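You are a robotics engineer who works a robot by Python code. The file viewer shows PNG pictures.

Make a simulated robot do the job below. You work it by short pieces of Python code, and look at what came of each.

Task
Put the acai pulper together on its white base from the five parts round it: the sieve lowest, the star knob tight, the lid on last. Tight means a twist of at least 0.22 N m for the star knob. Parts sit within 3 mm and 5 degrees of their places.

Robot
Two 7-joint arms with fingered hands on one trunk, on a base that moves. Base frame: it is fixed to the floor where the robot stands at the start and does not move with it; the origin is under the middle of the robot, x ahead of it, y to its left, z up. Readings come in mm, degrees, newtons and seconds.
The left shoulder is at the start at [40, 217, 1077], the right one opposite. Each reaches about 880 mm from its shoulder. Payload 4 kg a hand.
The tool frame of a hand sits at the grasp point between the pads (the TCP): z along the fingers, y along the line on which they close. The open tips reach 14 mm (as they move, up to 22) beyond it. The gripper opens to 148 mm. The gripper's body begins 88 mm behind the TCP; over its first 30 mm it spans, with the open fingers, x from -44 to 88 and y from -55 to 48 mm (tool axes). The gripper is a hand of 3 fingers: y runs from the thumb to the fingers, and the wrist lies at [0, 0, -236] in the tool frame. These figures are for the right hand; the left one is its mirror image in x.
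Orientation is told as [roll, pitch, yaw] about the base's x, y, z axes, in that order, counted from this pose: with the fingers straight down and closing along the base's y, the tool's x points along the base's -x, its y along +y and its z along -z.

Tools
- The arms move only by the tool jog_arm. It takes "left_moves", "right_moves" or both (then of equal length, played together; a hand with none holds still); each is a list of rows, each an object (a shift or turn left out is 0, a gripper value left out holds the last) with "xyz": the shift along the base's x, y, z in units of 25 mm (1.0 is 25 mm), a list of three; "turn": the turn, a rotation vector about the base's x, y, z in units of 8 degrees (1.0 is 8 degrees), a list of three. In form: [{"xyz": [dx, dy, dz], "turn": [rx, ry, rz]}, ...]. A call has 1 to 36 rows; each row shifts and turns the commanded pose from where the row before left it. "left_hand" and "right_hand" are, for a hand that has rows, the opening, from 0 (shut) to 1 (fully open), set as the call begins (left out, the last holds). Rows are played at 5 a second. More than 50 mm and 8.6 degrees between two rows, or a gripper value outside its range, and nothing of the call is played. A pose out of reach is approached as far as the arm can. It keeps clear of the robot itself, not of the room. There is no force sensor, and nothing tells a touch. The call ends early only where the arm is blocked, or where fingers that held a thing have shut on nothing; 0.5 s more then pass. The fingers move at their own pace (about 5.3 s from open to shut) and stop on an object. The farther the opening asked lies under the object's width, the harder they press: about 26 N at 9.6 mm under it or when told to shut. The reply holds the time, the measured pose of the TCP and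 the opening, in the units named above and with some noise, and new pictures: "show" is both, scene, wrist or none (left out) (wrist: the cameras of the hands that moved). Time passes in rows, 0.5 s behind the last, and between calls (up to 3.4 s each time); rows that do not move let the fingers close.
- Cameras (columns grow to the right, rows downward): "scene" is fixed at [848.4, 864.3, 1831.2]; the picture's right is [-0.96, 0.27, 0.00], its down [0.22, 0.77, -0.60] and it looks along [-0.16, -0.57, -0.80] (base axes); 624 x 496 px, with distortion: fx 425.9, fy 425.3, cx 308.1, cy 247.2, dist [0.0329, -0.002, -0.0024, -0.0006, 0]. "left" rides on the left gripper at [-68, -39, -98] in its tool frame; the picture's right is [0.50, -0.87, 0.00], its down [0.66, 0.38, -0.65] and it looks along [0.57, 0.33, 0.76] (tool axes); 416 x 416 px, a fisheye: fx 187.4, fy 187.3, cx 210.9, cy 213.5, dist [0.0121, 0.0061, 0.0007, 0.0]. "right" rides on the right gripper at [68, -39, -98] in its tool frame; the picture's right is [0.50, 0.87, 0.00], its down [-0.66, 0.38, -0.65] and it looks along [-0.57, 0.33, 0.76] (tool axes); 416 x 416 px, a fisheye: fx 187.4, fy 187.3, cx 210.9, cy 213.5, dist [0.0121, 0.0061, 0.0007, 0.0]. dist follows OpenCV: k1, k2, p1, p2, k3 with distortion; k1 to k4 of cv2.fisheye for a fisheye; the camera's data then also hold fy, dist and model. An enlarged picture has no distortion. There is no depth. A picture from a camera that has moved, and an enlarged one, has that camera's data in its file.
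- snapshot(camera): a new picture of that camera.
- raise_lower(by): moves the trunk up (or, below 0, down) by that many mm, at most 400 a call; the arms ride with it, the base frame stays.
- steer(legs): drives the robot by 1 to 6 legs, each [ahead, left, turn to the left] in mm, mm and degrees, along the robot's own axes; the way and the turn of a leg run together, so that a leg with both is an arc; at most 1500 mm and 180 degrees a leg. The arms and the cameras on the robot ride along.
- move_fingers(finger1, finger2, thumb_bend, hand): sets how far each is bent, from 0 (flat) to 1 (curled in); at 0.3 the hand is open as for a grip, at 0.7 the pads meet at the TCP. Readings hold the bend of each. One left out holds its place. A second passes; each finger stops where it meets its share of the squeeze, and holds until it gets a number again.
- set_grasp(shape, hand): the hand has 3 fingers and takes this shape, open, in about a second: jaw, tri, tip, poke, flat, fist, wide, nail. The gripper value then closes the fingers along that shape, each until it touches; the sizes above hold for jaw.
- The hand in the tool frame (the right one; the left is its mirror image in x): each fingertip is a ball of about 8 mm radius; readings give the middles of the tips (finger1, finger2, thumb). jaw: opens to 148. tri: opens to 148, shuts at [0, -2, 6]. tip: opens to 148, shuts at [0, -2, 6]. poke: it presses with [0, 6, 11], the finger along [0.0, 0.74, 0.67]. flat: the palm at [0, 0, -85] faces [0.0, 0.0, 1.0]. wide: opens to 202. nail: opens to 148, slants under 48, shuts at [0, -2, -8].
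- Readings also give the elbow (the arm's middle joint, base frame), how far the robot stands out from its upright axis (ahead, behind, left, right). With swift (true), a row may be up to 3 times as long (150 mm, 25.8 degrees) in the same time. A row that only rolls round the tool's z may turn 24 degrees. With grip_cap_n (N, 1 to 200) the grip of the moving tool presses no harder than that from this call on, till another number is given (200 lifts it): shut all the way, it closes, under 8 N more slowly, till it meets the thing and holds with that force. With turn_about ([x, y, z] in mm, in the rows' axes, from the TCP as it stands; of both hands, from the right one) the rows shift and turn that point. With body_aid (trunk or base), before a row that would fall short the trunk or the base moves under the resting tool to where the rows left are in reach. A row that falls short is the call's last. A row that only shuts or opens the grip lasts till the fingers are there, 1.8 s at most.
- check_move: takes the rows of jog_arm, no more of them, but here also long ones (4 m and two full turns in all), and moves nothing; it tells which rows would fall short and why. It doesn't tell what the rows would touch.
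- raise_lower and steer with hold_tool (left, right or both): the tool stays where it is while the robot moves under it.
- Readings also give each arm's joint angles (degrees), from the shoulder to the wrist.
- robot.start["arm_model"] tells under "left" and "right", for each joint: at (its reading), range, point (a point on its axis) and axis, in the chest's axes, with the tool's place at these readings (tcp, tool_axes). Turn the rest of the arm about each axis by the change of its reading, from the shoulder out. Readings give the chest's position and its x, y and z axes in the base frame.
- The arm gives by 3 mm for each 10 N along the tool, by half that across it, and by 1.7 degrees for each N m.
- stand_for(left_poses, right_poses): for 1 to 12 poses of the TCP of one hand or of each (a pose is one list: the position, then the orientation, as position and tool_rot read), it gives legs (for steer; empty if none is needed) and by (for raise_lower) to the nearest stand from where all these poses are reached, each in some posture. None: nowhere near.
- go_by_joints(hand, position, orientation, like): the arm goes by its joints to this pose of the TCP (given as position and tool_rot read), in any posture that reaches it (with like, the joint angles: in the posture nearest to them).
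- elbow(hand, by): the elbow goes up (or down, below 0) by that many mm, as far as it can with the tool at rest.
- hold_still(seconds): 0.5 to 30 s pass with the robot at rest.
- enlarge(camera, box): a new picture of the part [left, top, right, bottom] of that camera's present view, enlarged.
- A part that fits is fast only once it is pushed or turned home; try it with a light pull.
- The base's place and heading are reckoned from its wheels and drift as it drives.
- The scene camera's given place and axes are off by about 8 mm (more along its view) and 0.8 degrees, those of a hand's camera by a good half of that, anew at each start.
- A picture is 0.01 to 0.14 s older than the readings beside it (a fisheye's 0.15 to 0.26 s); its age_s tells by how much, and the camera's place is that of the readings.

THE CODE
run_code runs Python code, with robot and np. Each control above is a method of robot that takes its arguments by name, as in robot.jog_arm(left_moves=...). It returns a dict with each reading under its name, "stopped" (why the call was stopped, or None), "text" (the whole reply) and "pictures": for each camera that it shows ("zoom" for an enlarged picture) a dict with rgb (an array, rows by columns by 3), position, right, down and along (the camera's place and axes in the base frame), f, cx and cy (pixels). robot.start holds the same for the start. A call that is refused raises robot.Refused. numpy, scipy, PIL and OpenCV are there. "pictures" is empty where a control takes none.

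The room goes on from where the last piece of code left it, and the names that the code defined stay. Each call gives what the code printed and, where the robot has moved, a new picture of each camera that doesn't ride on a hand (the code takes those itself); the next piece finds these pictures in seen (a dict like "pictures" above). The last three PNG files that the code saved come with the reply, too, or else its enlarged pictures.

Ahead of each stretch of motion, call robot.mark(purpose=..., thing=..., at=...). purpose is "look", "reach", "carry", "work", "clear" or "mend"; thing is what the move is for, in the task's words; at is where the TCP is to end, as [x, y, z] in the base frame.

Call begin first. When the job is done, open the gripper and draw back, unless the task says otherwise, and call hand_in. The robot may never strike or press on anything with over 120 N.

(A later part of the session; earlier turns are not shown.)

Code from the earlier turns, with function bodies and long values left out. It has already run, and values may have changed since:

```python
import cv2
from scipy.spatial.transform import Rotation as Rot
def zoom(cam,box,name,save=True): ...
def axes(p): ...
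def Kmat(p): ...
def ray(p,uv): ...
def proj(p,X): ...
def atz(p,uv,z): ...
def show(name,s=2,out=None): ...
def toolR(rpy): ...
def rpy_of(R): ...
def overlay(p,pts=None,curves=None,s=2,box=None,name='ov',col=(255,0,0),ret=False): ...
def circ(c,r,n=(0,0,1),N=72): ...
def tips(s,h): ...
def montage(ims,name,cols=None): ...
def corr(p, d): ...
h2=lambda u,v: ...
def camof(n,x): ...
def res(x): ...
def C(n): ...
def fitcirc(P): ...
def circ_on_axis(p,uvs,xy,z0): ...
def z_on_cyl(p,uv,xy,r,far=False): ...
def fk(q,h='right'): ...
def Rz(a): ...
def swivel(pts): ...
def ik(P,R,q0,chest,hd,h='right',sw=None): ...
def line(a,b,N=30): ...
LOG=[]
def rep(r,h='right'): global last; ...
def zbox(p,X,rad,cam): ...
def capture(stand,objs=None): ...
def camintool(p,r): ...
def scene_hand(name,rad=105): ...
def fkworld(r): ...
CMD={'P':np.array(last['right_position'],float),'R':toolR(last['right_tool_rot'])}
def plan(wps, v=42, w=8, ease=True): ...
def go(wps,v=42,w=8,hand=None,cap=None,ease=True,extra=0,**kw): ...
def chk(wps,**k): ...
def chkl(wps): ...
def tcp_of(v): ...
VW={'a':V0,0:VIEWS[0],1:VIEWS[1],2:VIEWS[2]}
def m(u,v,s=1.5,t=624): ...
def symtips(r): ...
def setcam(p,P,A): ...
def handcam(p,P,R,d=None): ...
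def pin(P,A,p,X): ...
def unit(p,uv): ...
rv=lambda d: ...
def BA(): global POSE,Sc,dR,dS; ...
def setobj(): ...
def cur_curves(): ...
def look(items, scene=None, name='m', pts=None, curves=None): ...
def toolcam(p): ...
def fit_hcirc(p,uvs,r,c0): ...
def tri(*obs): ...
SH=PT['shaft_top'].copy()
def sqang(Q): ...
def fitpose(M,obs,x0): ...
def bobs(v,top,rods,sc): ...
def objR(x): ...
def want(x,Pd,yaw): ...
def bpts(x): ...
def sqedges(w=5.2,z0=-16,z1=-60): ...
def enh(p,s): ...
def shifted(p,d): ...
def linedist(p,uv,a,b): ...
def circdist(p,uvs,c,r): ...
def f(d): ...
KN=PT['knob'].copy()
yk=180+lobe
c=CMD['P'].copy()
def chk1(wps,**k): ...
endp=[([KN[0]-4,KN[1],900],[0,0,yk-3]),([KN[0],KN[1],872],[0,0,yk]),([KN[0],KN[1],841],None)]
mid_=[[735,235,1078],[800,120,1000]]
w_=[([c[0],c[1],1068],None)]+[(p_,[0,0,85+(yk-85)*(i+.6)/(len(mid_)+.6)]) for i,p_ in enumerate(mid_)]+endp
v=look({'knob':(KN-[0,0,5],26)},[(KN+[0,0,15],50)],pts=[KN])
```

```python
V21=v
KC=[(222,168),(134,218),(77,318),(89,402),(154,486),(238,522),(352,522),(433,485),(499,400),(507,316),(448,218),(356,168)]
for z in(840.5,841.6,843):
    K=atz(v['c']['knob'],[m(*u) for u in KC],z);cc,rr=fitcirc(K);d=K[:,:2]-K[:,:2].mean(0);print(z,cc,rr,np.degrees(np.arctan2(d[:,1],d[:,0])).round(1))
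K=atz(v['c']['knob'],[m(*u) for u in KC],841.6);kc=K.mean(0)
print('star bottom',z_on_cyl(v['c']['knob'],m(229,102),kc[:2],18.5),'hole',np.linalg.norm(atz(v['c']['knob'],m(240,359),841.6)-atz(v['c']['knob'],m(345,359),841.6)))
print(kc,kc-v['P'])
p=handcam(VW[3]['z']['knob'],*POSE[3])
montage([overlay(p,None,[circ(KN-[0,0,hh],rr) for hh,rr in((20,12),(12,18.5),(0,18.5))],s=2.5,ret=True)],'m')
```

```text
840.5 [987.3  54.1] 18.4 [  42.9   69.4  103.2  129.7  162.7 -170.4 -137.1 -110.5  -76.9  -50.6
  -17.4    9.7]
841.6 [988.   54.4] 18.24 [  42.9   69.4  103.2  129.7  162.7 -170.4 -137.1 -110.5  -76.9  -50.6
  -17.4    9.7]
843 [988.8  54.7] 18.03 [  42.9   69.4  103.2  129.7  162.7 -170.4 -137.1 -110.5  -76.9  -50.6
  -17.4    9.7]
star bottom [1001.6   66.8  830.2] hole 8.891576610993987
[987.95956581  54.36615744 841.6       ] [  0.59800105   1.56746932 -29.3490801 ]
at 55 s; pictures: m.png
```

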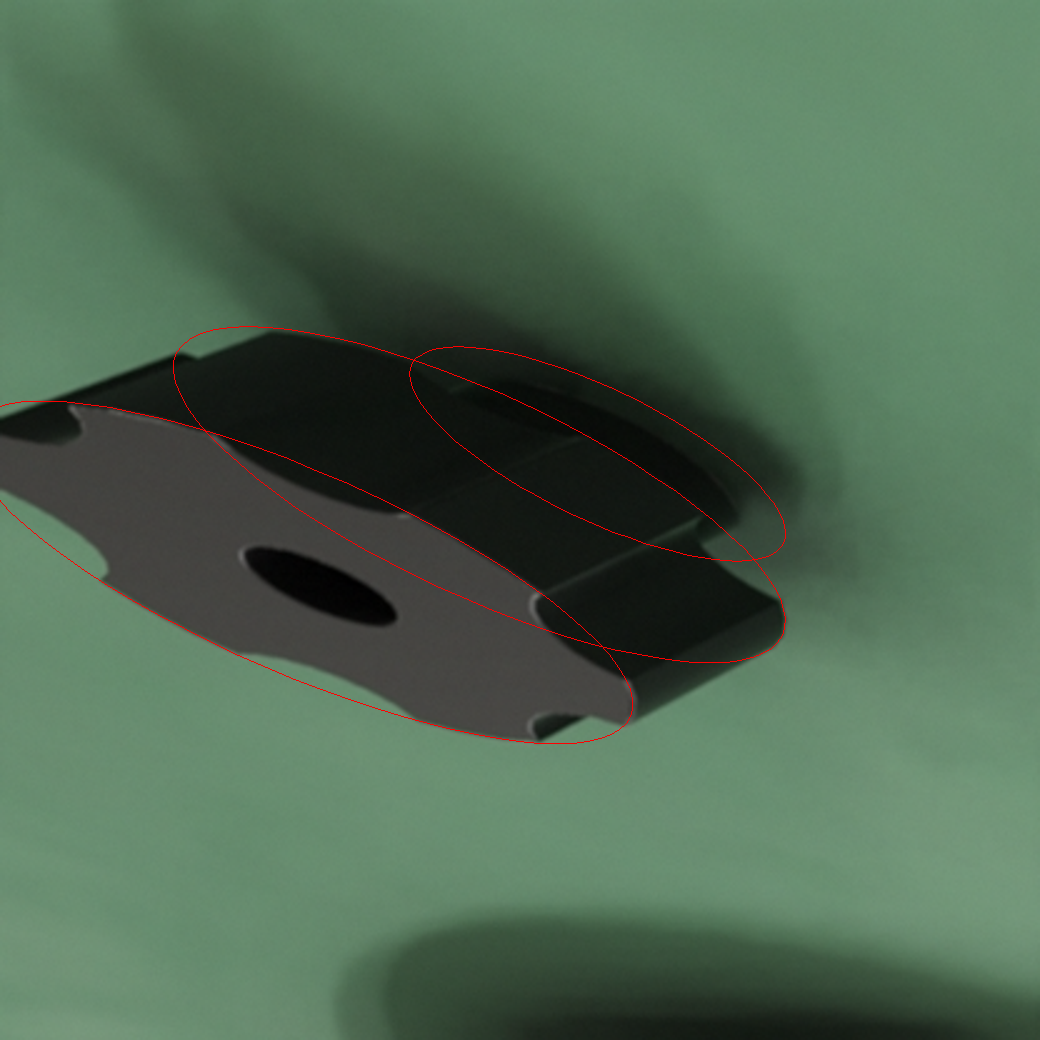

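```python
c=CMD['P']+[0.3,1.3,0]
r=go([([c[0],c[1],841.6],None)],v=14)
r=rep(robot.jog_arm(right_moves=[{}],right_hand=0.0))
```

```text
t 56.6 stopped None | P [987.4, 54.1, 841.0] rot [-0.2, -0.2, 176.0] open 51.4
   q [52.4, 65.4, -43.8, 42.9, -141.0, 104.9, -114.3] elbow [708.1, 59.6, 1105.7] tips [[29.8, 17.3, 5.7], [-29.0, 16.6, 5.7], [-0.2, -34.5, 6.6]] [0.56, 0.56, 0.56] base [253.2, 410.4, 32.8] [259.9, 411.5, 1192.1]
   rows 4 meas-cmd [-2.1 -0.5 -0.6] [ 0.21  0.19 -0.1 ]
t 58.4 stopped None | P [987.3, 54.4, 840.5] rot [-0.2, -0.2, 176.0] open 28.3
   q [52.3, 65.4, -43.8, 43.1, -141.0, 104.8, -114.2] elbow [706.2, 60.3, 1105.9] tips [[18.2, 10.8, 5.4], [-18.2, 11.6, 4.8], [0.3, -19.9, 5.2]] [0.63, 0.63, 0.63] base [253.2, 410.4, 32.8] [259.9, 411.5, 1192.1]
at 58 s; pictures: scene
```

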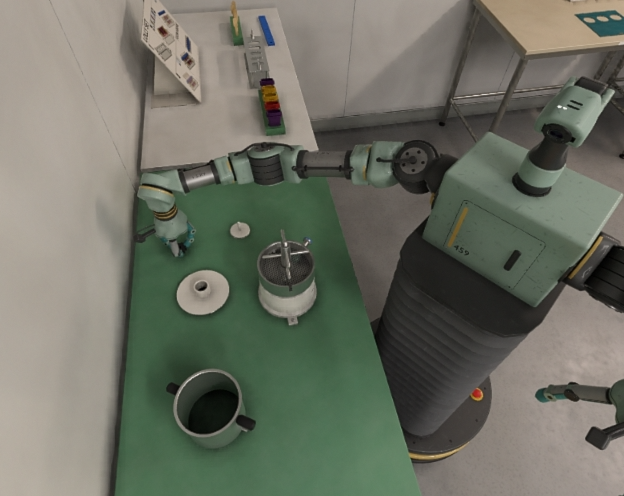

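```python
v=look({'knob':(KN-[0,0,5],26)},[(KN+[0,0,0],40)],pts=[KN])
```

```text
view 22 tcp [987.3   55.26 840.47] [-1.3000e-01 -1.9000e-01  1.7603e+02] cmd [989.5   54.64 841.6 ] [  0.           0.         176.09828154]
at 58 s; pictures: m.png
```

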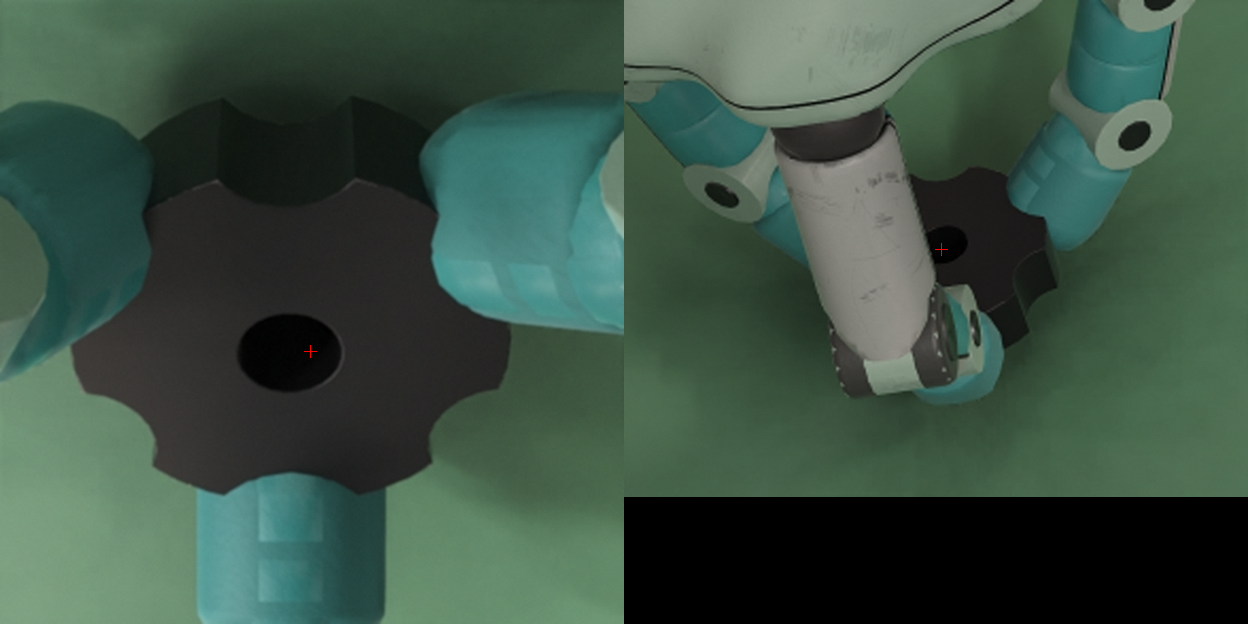

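```python
V22=v
KM={f'k{i}':[18.3*np.cos(a),18.3*np.sin(a),0] for i,a in enumerate(np.radians([60*(j//2)+(13.35 if j%2 else -13.35) for j in range(12)]))}
KM.update({f'b{i}':[KM[f'k{i}'][0],KM[f'k{i}'][1],-12] for i in range(12)});KM['c']=[0,0,0]
def kobs(p,d): return [(p,k,m(*u),.1) for k,u in d.items()]
d21={f'k{i}':u for i,u in enumerate(KC)};d21.update(b0=(229,102),b11=(355,102),b1=(144,148),b10=(440,147),b2=(91,247),b9=(495,245))
print(fitpose(KM,kobs(V21['c']['knob'],d21),np.r_[KN,0,0,56]))
x_,e=fitpose(KM,kobs(v['c']['knob'],dict(k0=(218,180),k11=(353,178),b0=(223,98),b11=(352,95),k3=(85,393),k4=(152,465),k5=(225,495),k6=(358,495),k7=(432,462),k8=(499,389),c=(290.5,353.5))),np.r_[KN,0,0,56]);print(x_,e,v['R'].T@(x_[:3]-v['P']))
c=CMD['P'].copy()
wps=[([c[0],c[1],875],None),([880,130,1010],[0,0,220]),([770,225,1080],[0,0,262]),([SH[0]+.8,SH[1],1077],[0,0,283])]
print(chk1(wps+[([SH[0],SH[1],1055],None)],v=36))
```

```text
(array([ 9.8783e+02,  5.4300e+01,  8.4139e+02,  2.7000e-01, -5.0000e-02,
        5.6130e+01]), np.float64(1.6))
[ 9.8801e+02  5.4620e+01  8.4132e+02  5.7000e-01 -9.5000e-01  5.6700e+01] 6.9 [ 0.75001026  0.58260589 -0.8531854 ]
every row is in reach
at 58 s; pictures: scene
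```

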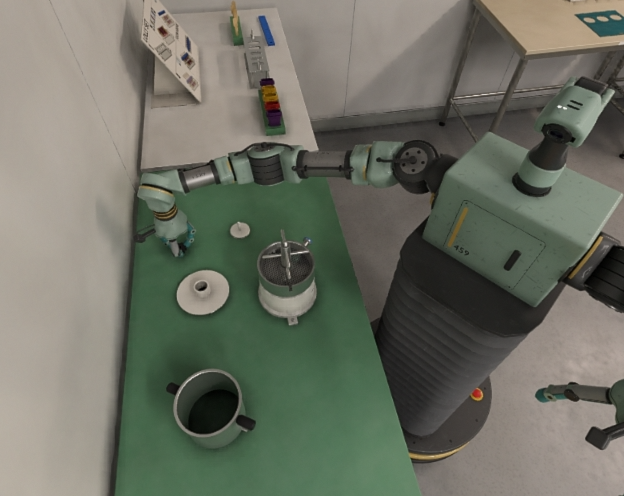

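```python
robot.mark(purpose='carry',thing='star knob',at=[float(SH[0]),float(SH[1]),1062])
r=go(wps,v=36)
```

```text
t 62.2 stopped None | P [715.7, 266.5, 1076.5] rot [-0.4, -0.1, -76.8] open 28.3
   q [91.8, 78.0, -64.1, 131.1, -126.7, 142.8, -159.7] elbow [685.5, 5.0, 1211.0] tips [[18.2, 10.8, 5.4], [-18.2, 11.6, 4.8], [0.3, -19.9, 5.2]] [0.64, 0.63, 0.63] base [253.2, 410.4, 32.8] [259.7, 411.1, 1191.6]
   rows 16 meas-cmd [-3.9 -0.7 -0.5] [-0.19  0.37  0.2 ]
at 62 s; pictures: scene
```

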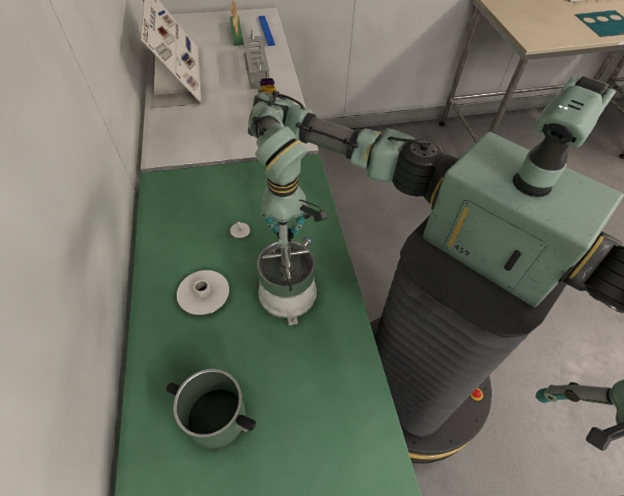

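```python
h=CMD['P'].copy();XB=np.array([SH[0],SH[1],1036,0,0,-4.7])
def kpts(x): return x[:3]+np.array(list(KM.values()))@objR(x).T
xk=np.array([SH[0],SH[1],1077,0,0,283-120])
v=look({'knob':(h-[0,0,5],26),'base':(h-[0,0,95],85)},[(h-[0,0,20],38),(h-[0,0,70],80)],pts=list(bpts(XB)[:6]),curves=[circ([SH[0],SH[1],964.1],72),circ([SH[0],SH[1],1077],18.3),circ([SH[0],SH[1],1036],11.3)])
```

```text
view 23 tcp [ 716.23  267.13 1077.21] [ -0.33  -0.12 -76.84] cmd [ 719.56  267.21 1077.  ] [  0.   0. 283.]
at 62 s; pictures: m.png
```

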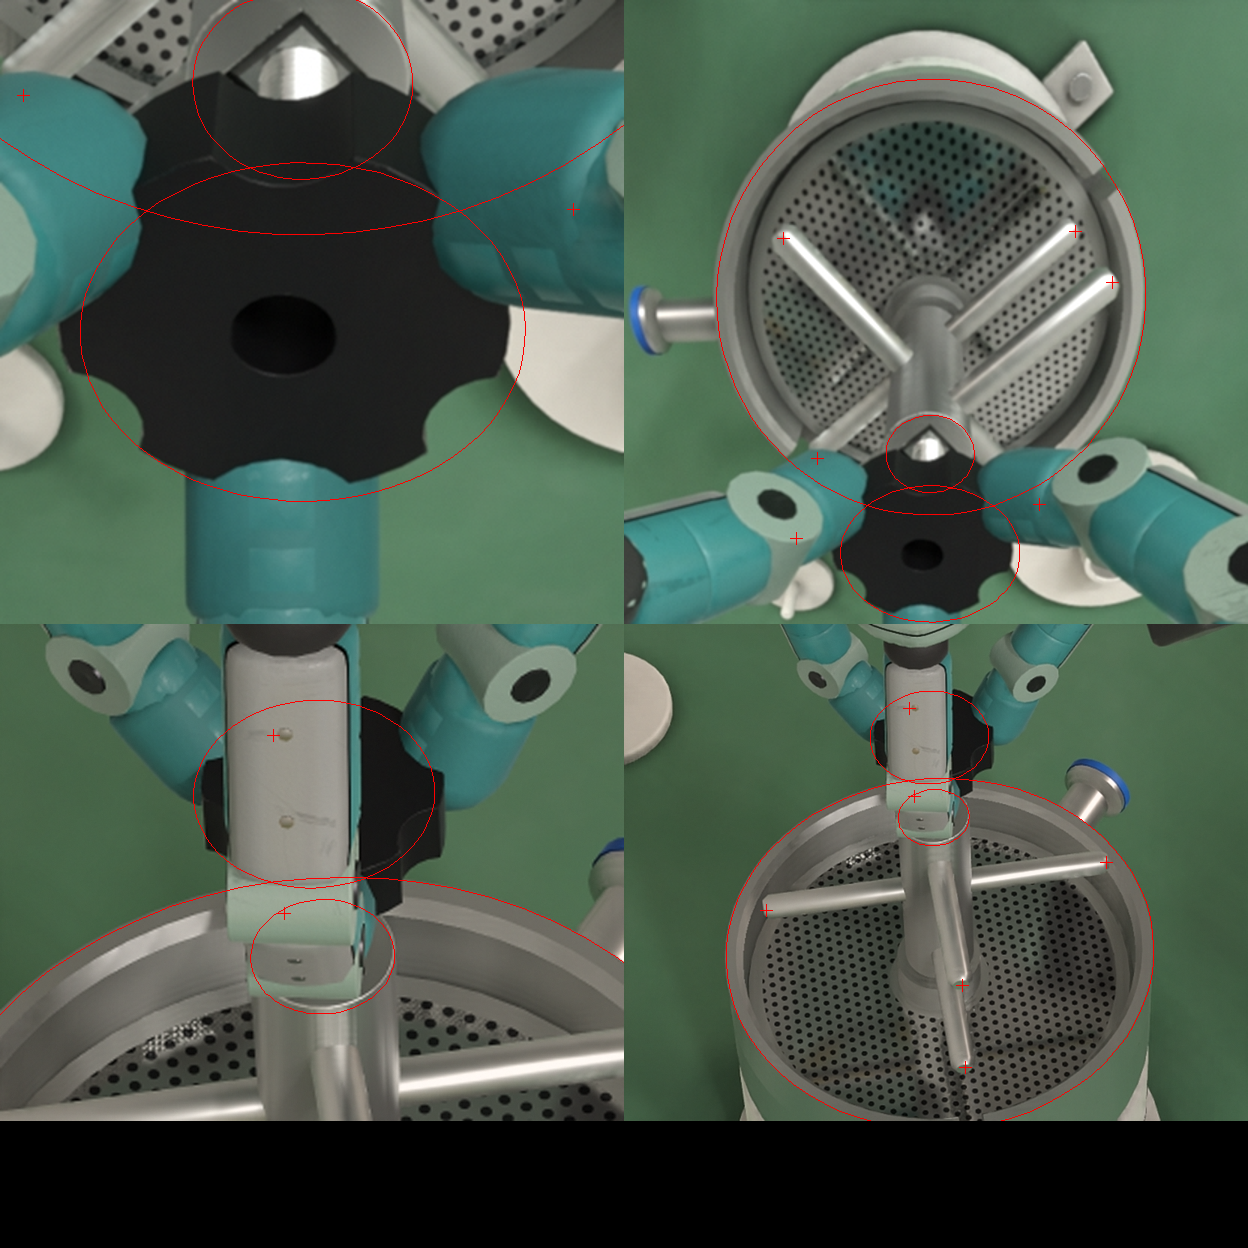

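```python
def gam(p,g=.45):
    q=dict(p);q['rgb']=(255*(cv2.GaussianBlur(p['rgb'],(0,0),.6)/255.)**g).astype(np.uint8);return q
d={'k0':(213,156),'k11':(354,157),'b0':(221,72),'b11':(354,72),'k3':(72,371),'k4':(139,448),'k5':(214,480),'k6':(351,483),'k7':(428,451),'k8':(497,376)}
o=kobs(v['c']['knob'],d)
x_,e=fitpose(KM,o[:-1],xk);print(x_,e,v['R'].T@(x_[:3]-v['P']))
print(np.c_[np.arange(25),proj(v['s'][0],kpts(x_)).round()].astype(int).tolist())
montage([overlay(gam(v['c']['knob']),kpts(x_),[circ(SH-[0,0,14],4)],s=1.5,ret=True),overlay(gam(v['s'][0]),kpts(x_),s=1,ret=True),overlay(gam(v['c']['knob']),s=1.5,ret=True),overlay(gam(v['s'][0]),s=1,ret=True)],'m',2)
```

```text
[7.1632e+02 2.6766e+02 1.0778e+03 1.3100e+00 5.5000e-01 1.6274e+02] 6.8 [ 0.49114682  0.20711278 -0.58958887]
[[0, 445, 189], [1, 449, 146], [2, 418, 100], [3, 372, 78], [4, 304, 76], [5, 254, 96], [6, 215, 140], [7, 211, 183], [8, 241, 230], [9, 287, 253], [10, 357, 255], [11, 407, 234], [12, 448, 239], [13, 451, 196], [14, 420, 150], [15, 375, 128], [16, 308, 126], [17, 258, 146], [18, 220, 190], [19, 215, 233], [20, 245, 280], [21, 291, 303], [22, 360, 305], [23, 410, 284], [24, 330, 164]]
at 62 s; pictures: m.png
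```

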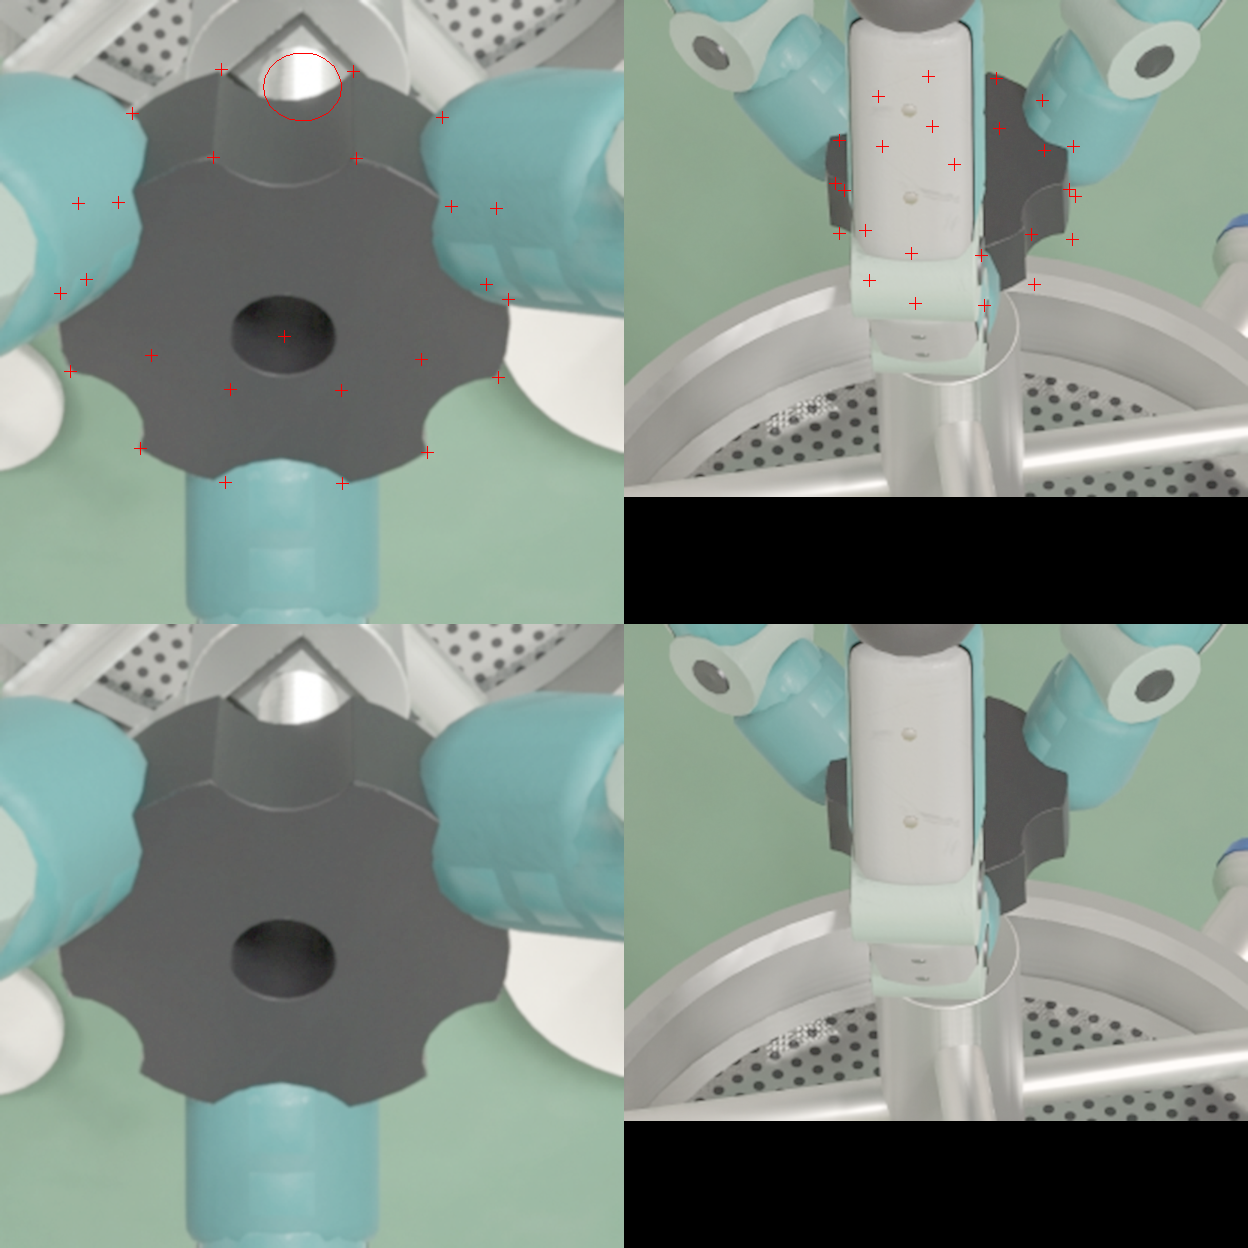

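```python
p=v['c']['knob'];ps=shifted(p,.45*p['right']+.5*p['down'])
d.pop('k5');d.pop('k6');d['c']=(283.5,336.5)
o=kobs(ps,d)+[(v['s'][0],k,(u[0]-624,u[1]-624),.2) for k,u in {'k0':(1063,808),'k1':(1068,772),'b0':(1065,857),'b11':(1026,903),'k11':(1024,856),'k6':(831,760),'b7':(830,849)}.items()]
x_,e=fitpose(KM,o,xk);print(x_,e,'bottom',x_[:3]+objR(x_)@[0,0,-20]-SH)
x2,e=fitpose(KM,kobs(p,d),xk);print(x2,e,'in tool',v['R'].T@(x2[:3]-v['P']))
```

```text
[7.17120e+02 2.67400e+02 1.07786e+03 8.90000e-01 1.50000e-01 1.62800e+02] 5.3 bottom [-1.69692449  0.4980249   7.99705174]
[7.16620e+02 2.67340e+02 1.07726e+03 8.90000e-01 1.50000e-01 1.62830e+02] 1.0 in tool [ 0.11243649  0.42949425 -0.0500289 ]
at 62 s; pictures: none, as the robot has not moved
```

```python
V23=v
CMD['R']=rv([-0.08,0.33,0])@CMD['R']
c=CMD['P']+[1.55,-0.3,0]
r=go([([c[0],c[1],1073],None),([c[0],c[1],1063.5],None)],v=2.5,ease=False)
```

```text
t 64.7 stopped None | P [718.7, 266.7, 1063.9] rot [0.2, 0.1, -76.8] open 28.2
   q [88.8, 79.0, -63.9, 131.9, -126.2, 138.5, -157.7] elbow [680.7, 3.7, 1207.0] tips [[18.2, 9.4, 4.9], [-18.3, 9.8, 5.3], [0.3, -19.9, 5.2]] [0.64, 0.63, 0.63] base [253.2, 410.4, 32.8] [258.6, 411.6, 1192.8]
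   rows 6 meas-cmd [-2.4 -0.2  0.4] [ 0.14 -0.17  0.2 ]
at 65 s; pictures: scene
```

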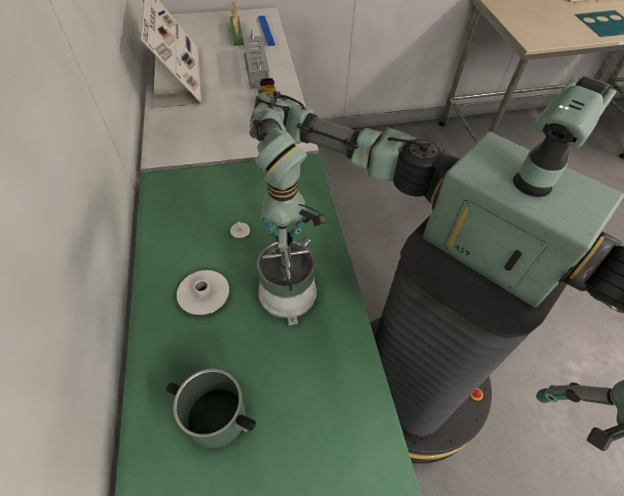

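```python
def knoblook():
    h=np.array([SH[0],SH[1],last['right_position'][2]])
    v=look({'knob':(h-[0,0,8],30),'base':(h-[0,0,80],85)},[(h-[0,0,15],38),(h-[0,0,60],80)])
    cv=[circ([SH[0],SH[1],964.1],72)]
    montage([overlay(gam(v['c']['knob']),[h],s=1.5,ret=True),overlay(v['c']['base'],bpts(XB)[:6],cv,s=1.5,ret=True),overlay(gam(v['s'][0]),[h],s=1,ret=True),overlay(v['s'][1],bpts(XB)[:6],cv,s=1,ret=True)],'m',2)
    return v
v=knoblook()
```

```text
view 24 tcp [ 718.8   267.27 1063.94] [  0.22   0.14 -76.81] cmd [ 721.11  266.91 1063.5 ] [  0.   0. 283.]
at 65 s; pictures: m.png
```

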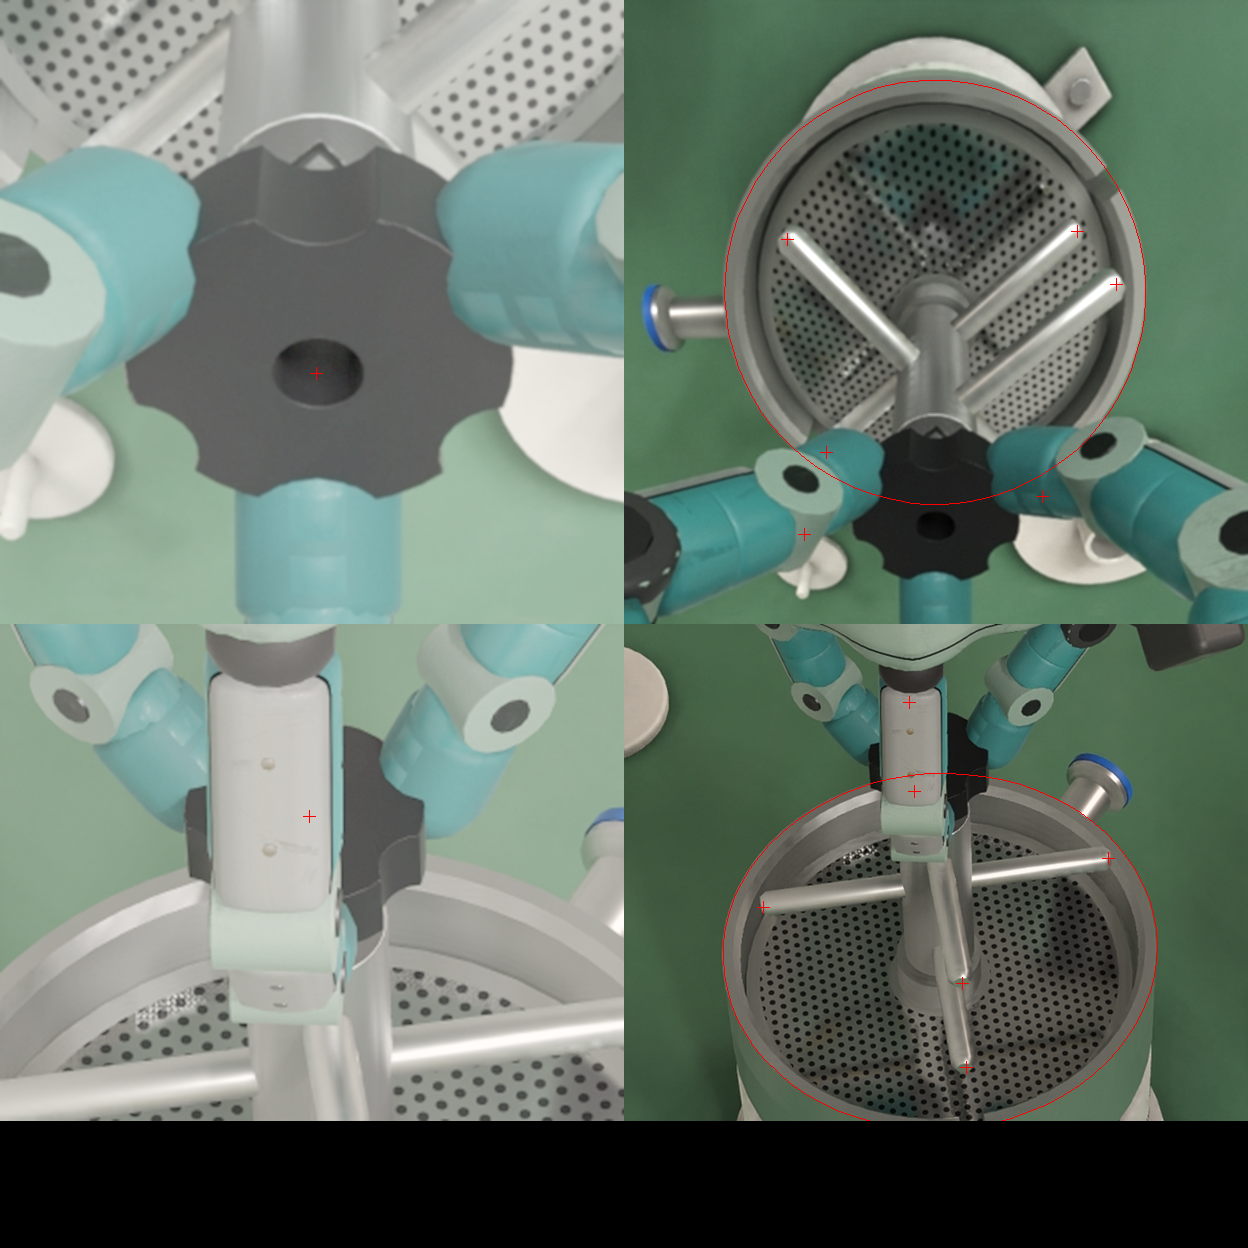

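```python
V24=v
r=go([(CMD['P']-[0,0,3],None)],v=1.6,ease=False)
```

```text
t 65.5 stopped None | P [718.6, 267.3, 1060.6] rot [0.1, 0.0, -76.8] open 28.3
   q [88.4, 79.0, -63.9, 132.0, -126.1, 138.0, -157.4] elbow [680.7, 3.7, 1207.0] tips [[18.2, 9.4, 4.9], [-18.3, 9.8, 5.3], [0.3, -19.9, 5.2]] [0.64, 0.64, 0.63] base [253.1, 410.4, 32.8] [258.3, 411.9, 1192.8]
   rows 2 meas-cmd [-2.5  0.4  0.1] [ 0.02 -0.1   0.2 ]
at 65 s; pictures: scene
```

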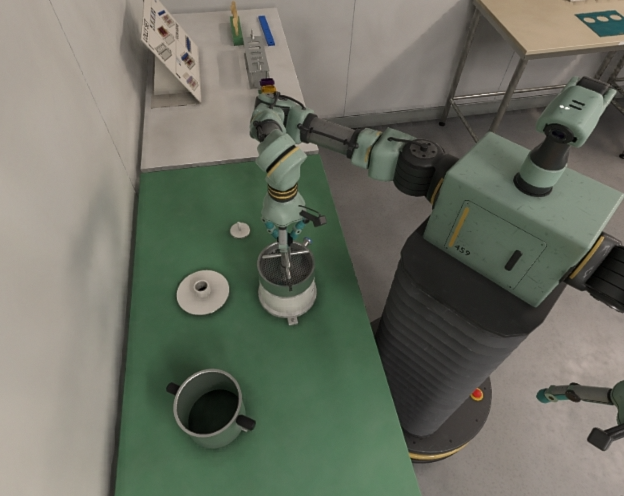

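```python
r=go([(CMD['P']-[0,0,3],None)],v=1.6,ease=False)
```

```text
t 66.0 stopped None | P [718.6, 267.3, 1060.3] rot [0.1, 0.0, -76.8] open 28.4
   q [88.2, 79.1, -64.0, 131.9, -126.1, 137.8, -157.4] elbow [679.4, -0.3, 1203.9] tips [[18.2, 9.4, 4.9], [-18.3, 9.8, 5.3], [0.3, -19.9, 5.2]] [0.64, 0.64, 0.63] base [253.2, 410.4, 32.8] [257.5, 411.5, 1192.4]
   rows 2 meas-cmd [-2.5  0.4  2.8] [ 0.02 -0.1   0.2 ]
at 66 s; pictures: scene
```

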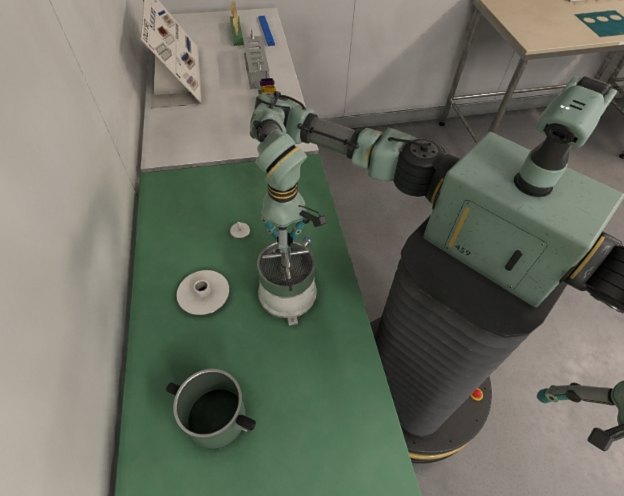

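```python
v=knoblook()
```

```text
view 25 tcp [ 718.58  268.25 1060.45] [ 1.20e-01  7.00e-02 -7.69e+01] cmd [ 721.11  266.91 1057.5 ] [  0.   0. 283.]
at 66 s; pictures: m.png
```

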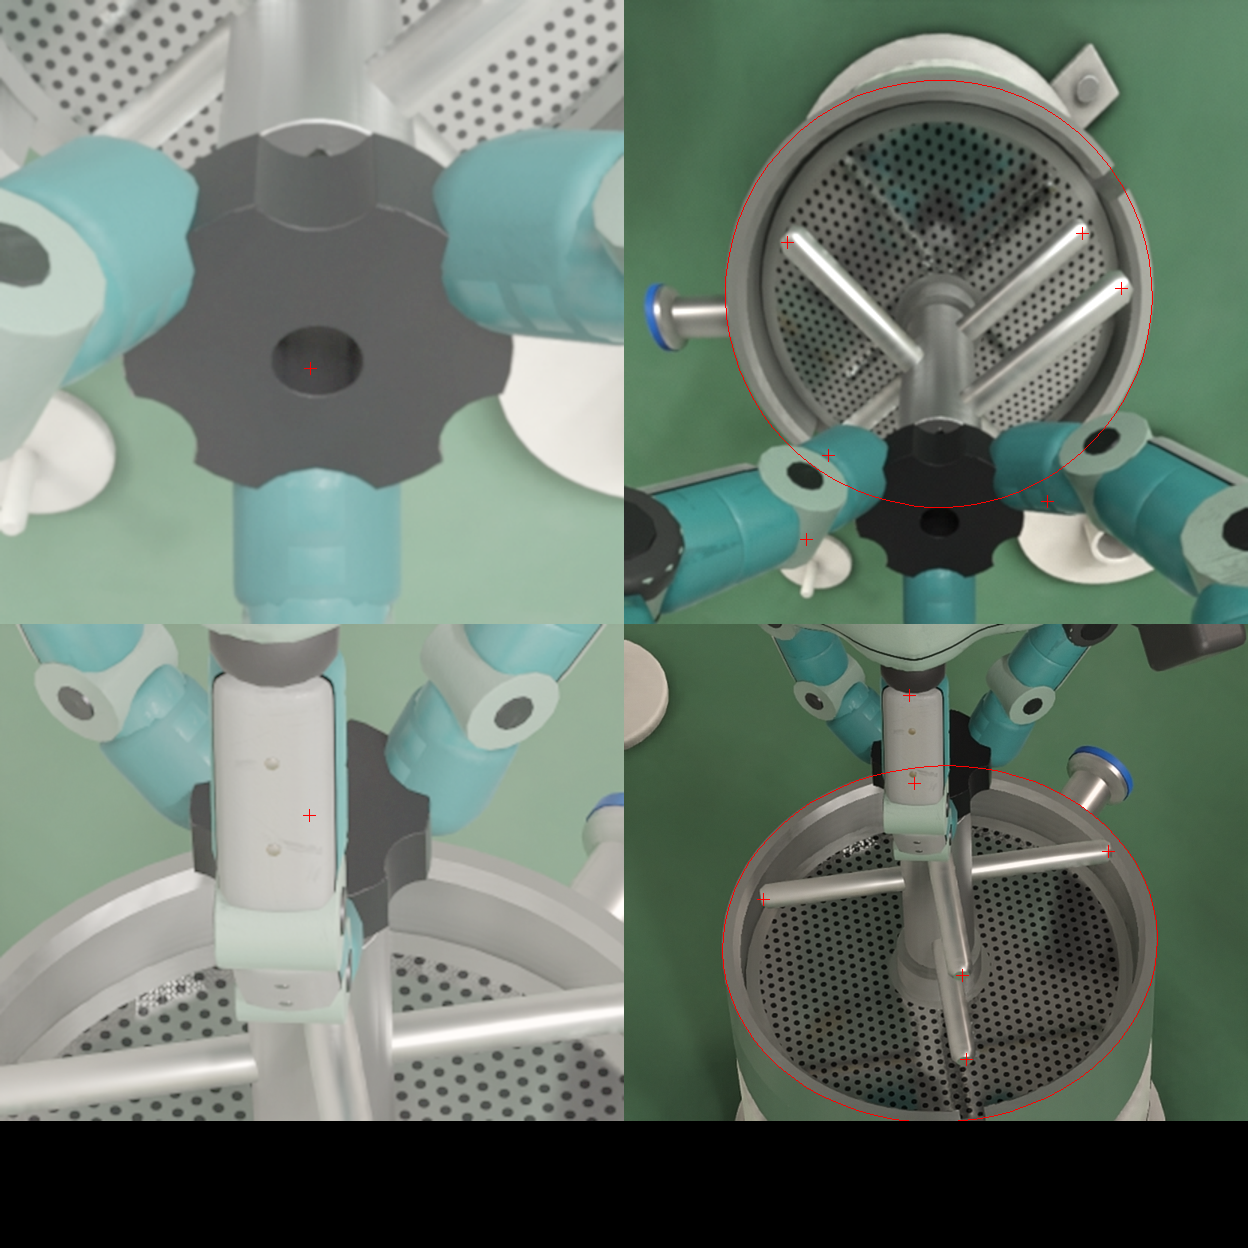

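```python
V25=v
def roll(deg,dz=0,step=20,hand=None,cap=None,ease=True,quiet=False):
    N=max(1,int(np.ceil(abs(deg)/step-1e-6)));wt=np.ones(N)
    if ease and N>2: wt=np.ones(N+1);wt[0]=wt[-1]=.5
    wt/=wt.sum();rows=[{'turn':[0,0,float(deg*k/8)],'xyz':[0,0,float(dz*k/25)]} for k in wt];kw={}
    if hand is not None:kw['right_hand']=float(hand)
    if cap is not None:kw['grip_cap_n']=cap
    r=robot.jog_arm(right_moves=rows,**kw)
    CMD['P']=CMD['P']+[0,0,dz];CMD['R']=Rz(deg)@CMD['R'];CMD['E']=CMD['E']+[0,0,deg]
    global last
    last=r;LOG.append(r);lag=np.degrees(Rot.from_matrix(toolR(r['right_tool_rot'])@CMD['R'].T).as_rotvec())
    print('t',r['time'],r['stopped'],'yaw cmd',CMD['E'][2].round(1),'lag',lag.round(2),'P',r['right_position'],'cmdz',CMD['P'][2].round(1),'open',r['right_opening'],'q7',r['right_joint angles'][6],r['right_fingertips'])
    if r['stopped']:print(r['text'])
    return lag[2]
robot.mark(purpose='work',thing='star knob',at=[float(SH[0]),float(SH[1]),1056])
roll(-176,cap=13)
```

```text
t 68.4 None yaw cmd 107.0 lag [-0.15  0.48  0.1 ] P [718.6, 268.6, 1060.6] cmdz 1057.5 open 28.7 q7 12.1 [[18.2, 9.4, 4.9], [-18.3, 9.8, 5.3], [0.2, -21.2, 5.5]]
at 68 s; pictures: scene
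```

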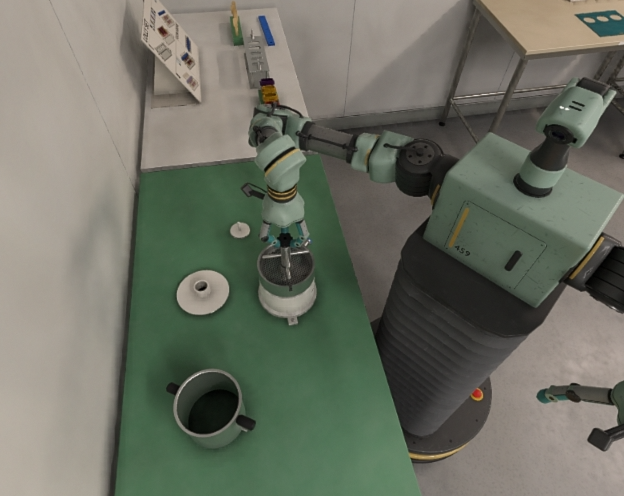

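```python
v=knoblook()
```

```text
view 26 tcp [ 718.37  268.45 1060.28] [4.0000e-01 2.0000e-02 1.0707e+02] cmd [ 721.11  266.91 1057.5 ] [  0.   0. 107.]
at 68 s; pictures: m.png
```

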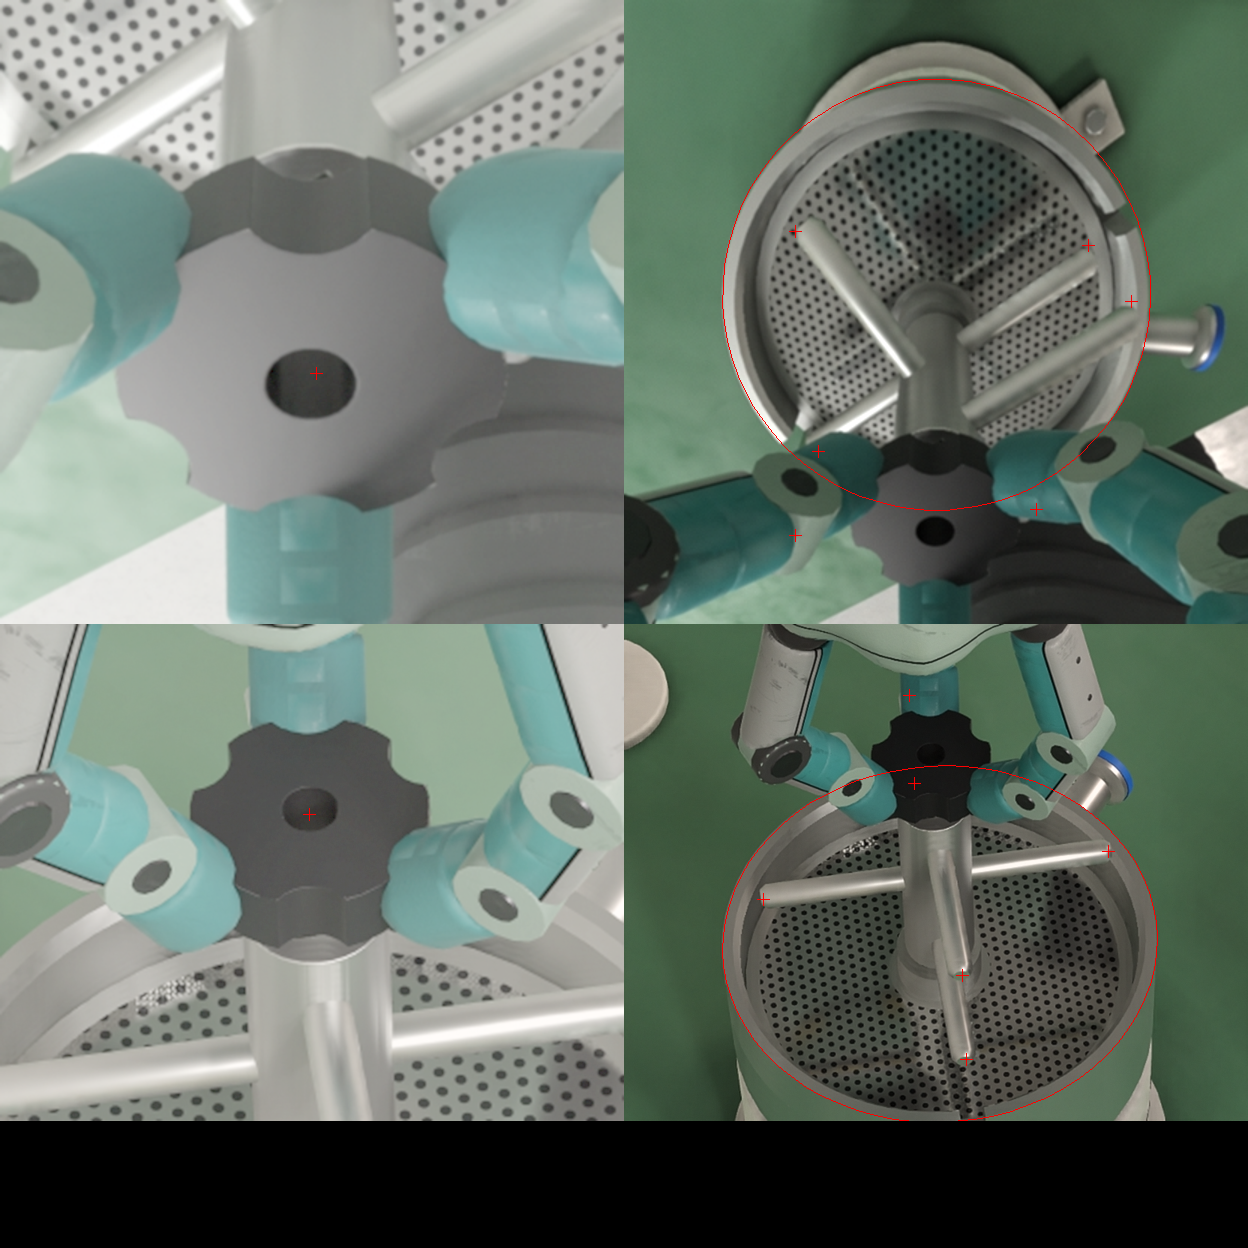

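```python
V26=v
print('hole',z_on_cyl(v['s'][0],(310,808.5-624),SH[:2],0))
# same corner family in the two scene pictures
print(atz(V25['s'][0],(430,797-624),1061),atz(V25['s'][0],(195,785-624),1061),atz(v['s'][0],(425,787-624),1061),atz(v['s'][0],(192,790-624),1061))
lag=roll(-90)
if lag<.6: lag=roll(-60)
```

```text
hole [ 718.6  267.2 1062. ]
[ 700.08715477  268.9234965  1061.        ] [ 734.56326857  257.51770307 1061.        ] [ 700.36147179  266.82212329 1061.        ] [ 735.22499691  258.3610793  1061.        ]
t 70.1 None yaw cmd 17.0 lag [ 0.12 -0.07  0.  ] P [718.9, 268.5, 1060.4] cmdz 1057.5 open 28.6 q7 102.2 [[19.3, 10.1, 4.6], [-17.7, 11.0, 5.7], [0.2, -21.2, 5.5]]
t 71.4 None yaw cmd -43.0 lag [ 0.   -0.14  0.  ] P [719.8, 267.1, 1059.4] cmdz 1057.5 open 29.4 q7 160.9 [[19.3, 10.1, 4.6], [-18.5, 9.8, 4.7], [0.2, -21.2, 5.5]]
at 71 s; pictures: scene
```

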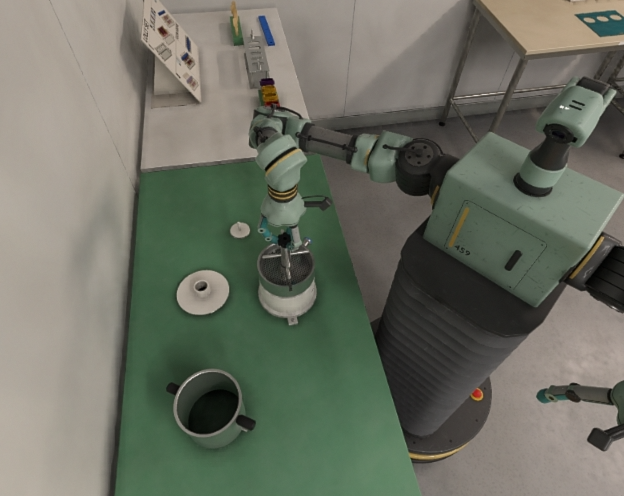

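```python
v=knoblook()
```

```text
view 27 tcp [ 719.47  267.6  1059.75] [  0.05  -0.13 -42.97] cmd [ 721.11  266.91 1057.5 ] [  0.   0. -43.]
at 71 s; pictures: m.png
```

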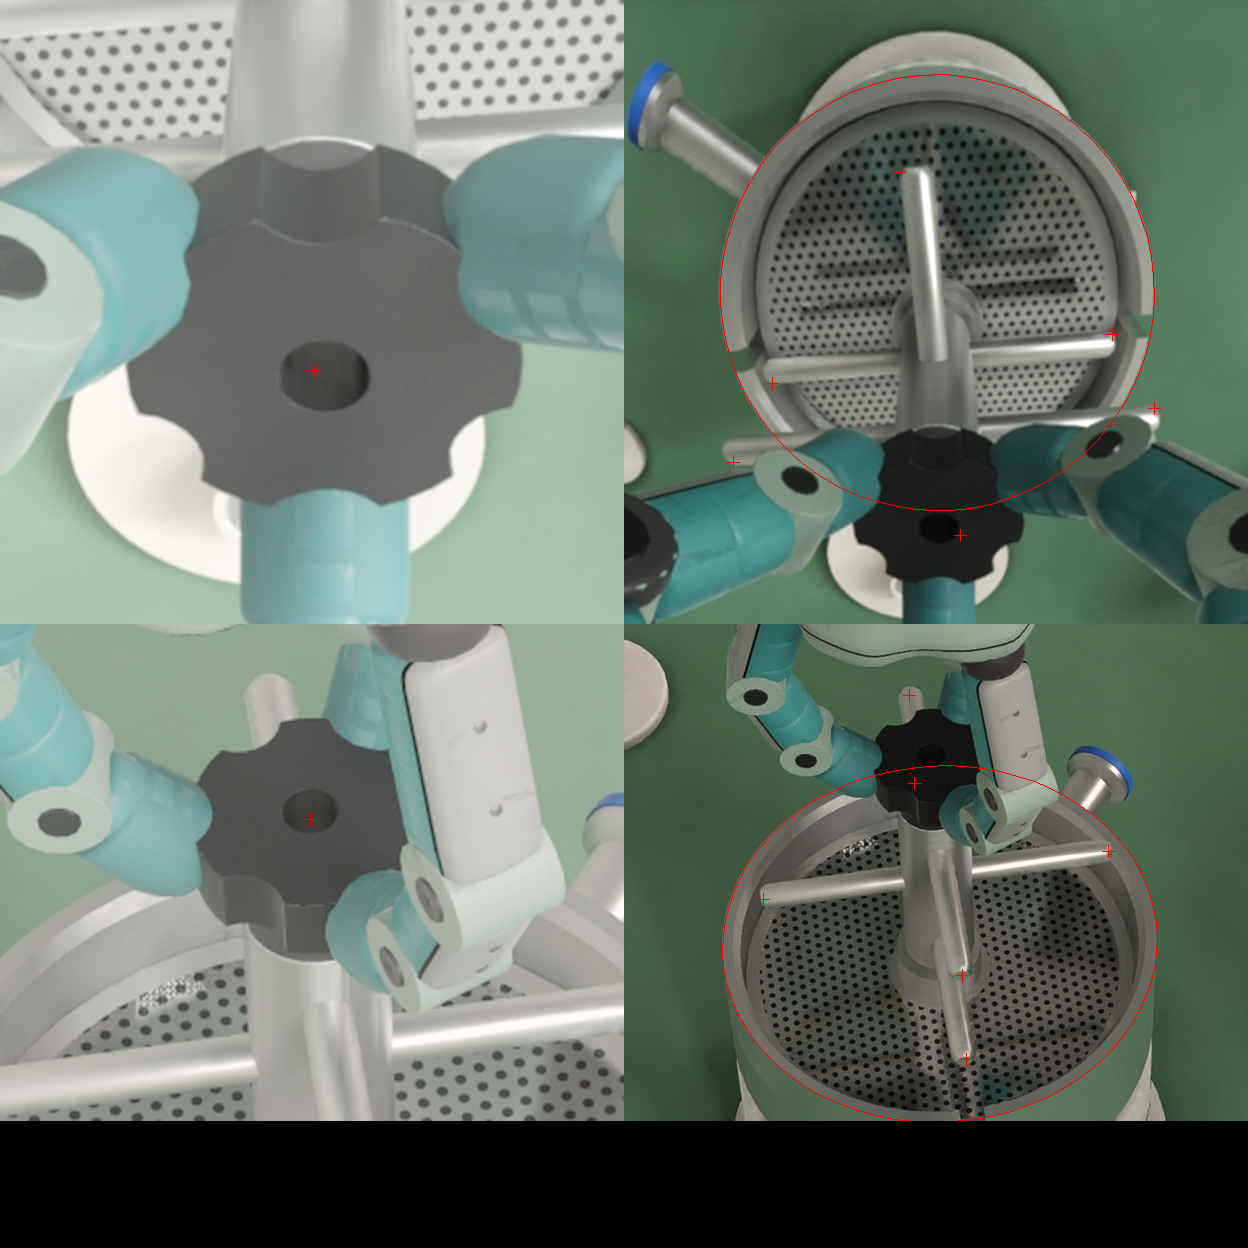

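```python
V27=v;print('hole',z_on_cyl(v['s'][0],(310.5,811-624),SH[:2],0))
def roll(deg,dz=0,step=20,hand=None,cap=None,ease=True,dz0=0):
    N=max(1,int(np.ceil(abs(deg)/step-1e-6)));wt=np.ones(N)
    if ease and N>2: wt=np.ones(N+1);wt[0]=wt[-1]=.5
    wt/=wt.sum();rows=[{'turn':[0,0,float(deg*k/8)],'xyz':[0,0,float(dz*k/25)]} for k in wt];kw={}
    if hand is not None:
        kw['right_hand']=float(hand);rows=([{'xyz':[0,0,dz0/25]}] if dz0 else [])+[{}]+rows
    if cap is not None:kw['grip_cap_n']=cap
    r=robot.jog_arm(right_moves=rows,**kw)
    CMD['P']=CMD['P']+[0,0,dz+dz0];CMD['R']=Rz(deg)@CMD['R'];CMD['E']=CMD['E']+[0,0,deg]
    global last
    last=r;LOG.append(r);lag=np.degrees(Rot.from_matrix(toolR(r['right_tool_rot'])@CMD['R'].T).as_rotvec())
    print('t',r['time'],r['stopped'],'yaw cmd',CMD['E'][2].round(1),'lag',lag.round(2),'P',r['right_position'],'cmdz',CMD['P'][2].round(1),'open',r['right_opening'],'q7',r['right_joint angles'][6],r['right_fingertips'])
    if r['stopped']:print(r['text'])
    return lag[2]
roll(300,step=23.5,hand=46/148,dz0=2.0)
lag=roll(-150,hand=0.0)
```

```text
hole [ 718.6  267.3 1061.4]
t 75.0 None yaw cmd 257.0 lag [-0.28 -0.34  0.  ] P [720.3, 266.9, 1059.6] cmdz 1059.5 open 47.2 q7 -128.7 [[27.3, 14.9, 6.6], [-27.1, 14.7, 4.9], [0.1, -31.5, 5.8]]
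t 78.5 None yaw cmd 107.0 lag [-0.2   0.67 -0.3 ] P [717.6, 266.8, 1058.8] cmdz 1059.5 open 25.2 q7 18.4 [[18.2, 10.8, 6.4], [-18.1, 10.9, 5.8], [-0.2, -21.3, 5.2]]
at 79 s; pictures: scene
```

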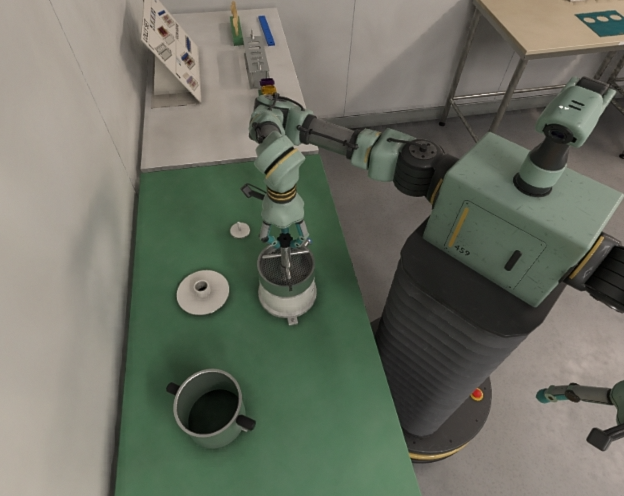

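```python
v=knoblook()
```

```text
view 28 tcp [ 718.61  266.68 1059.09] [7.0000e-01 1.0000e-02 1.0666e+02] cmd [ 721.11  266.91 1059.5 ] [  0.   0. 107.]
at 79 s; pictures: m.png
```

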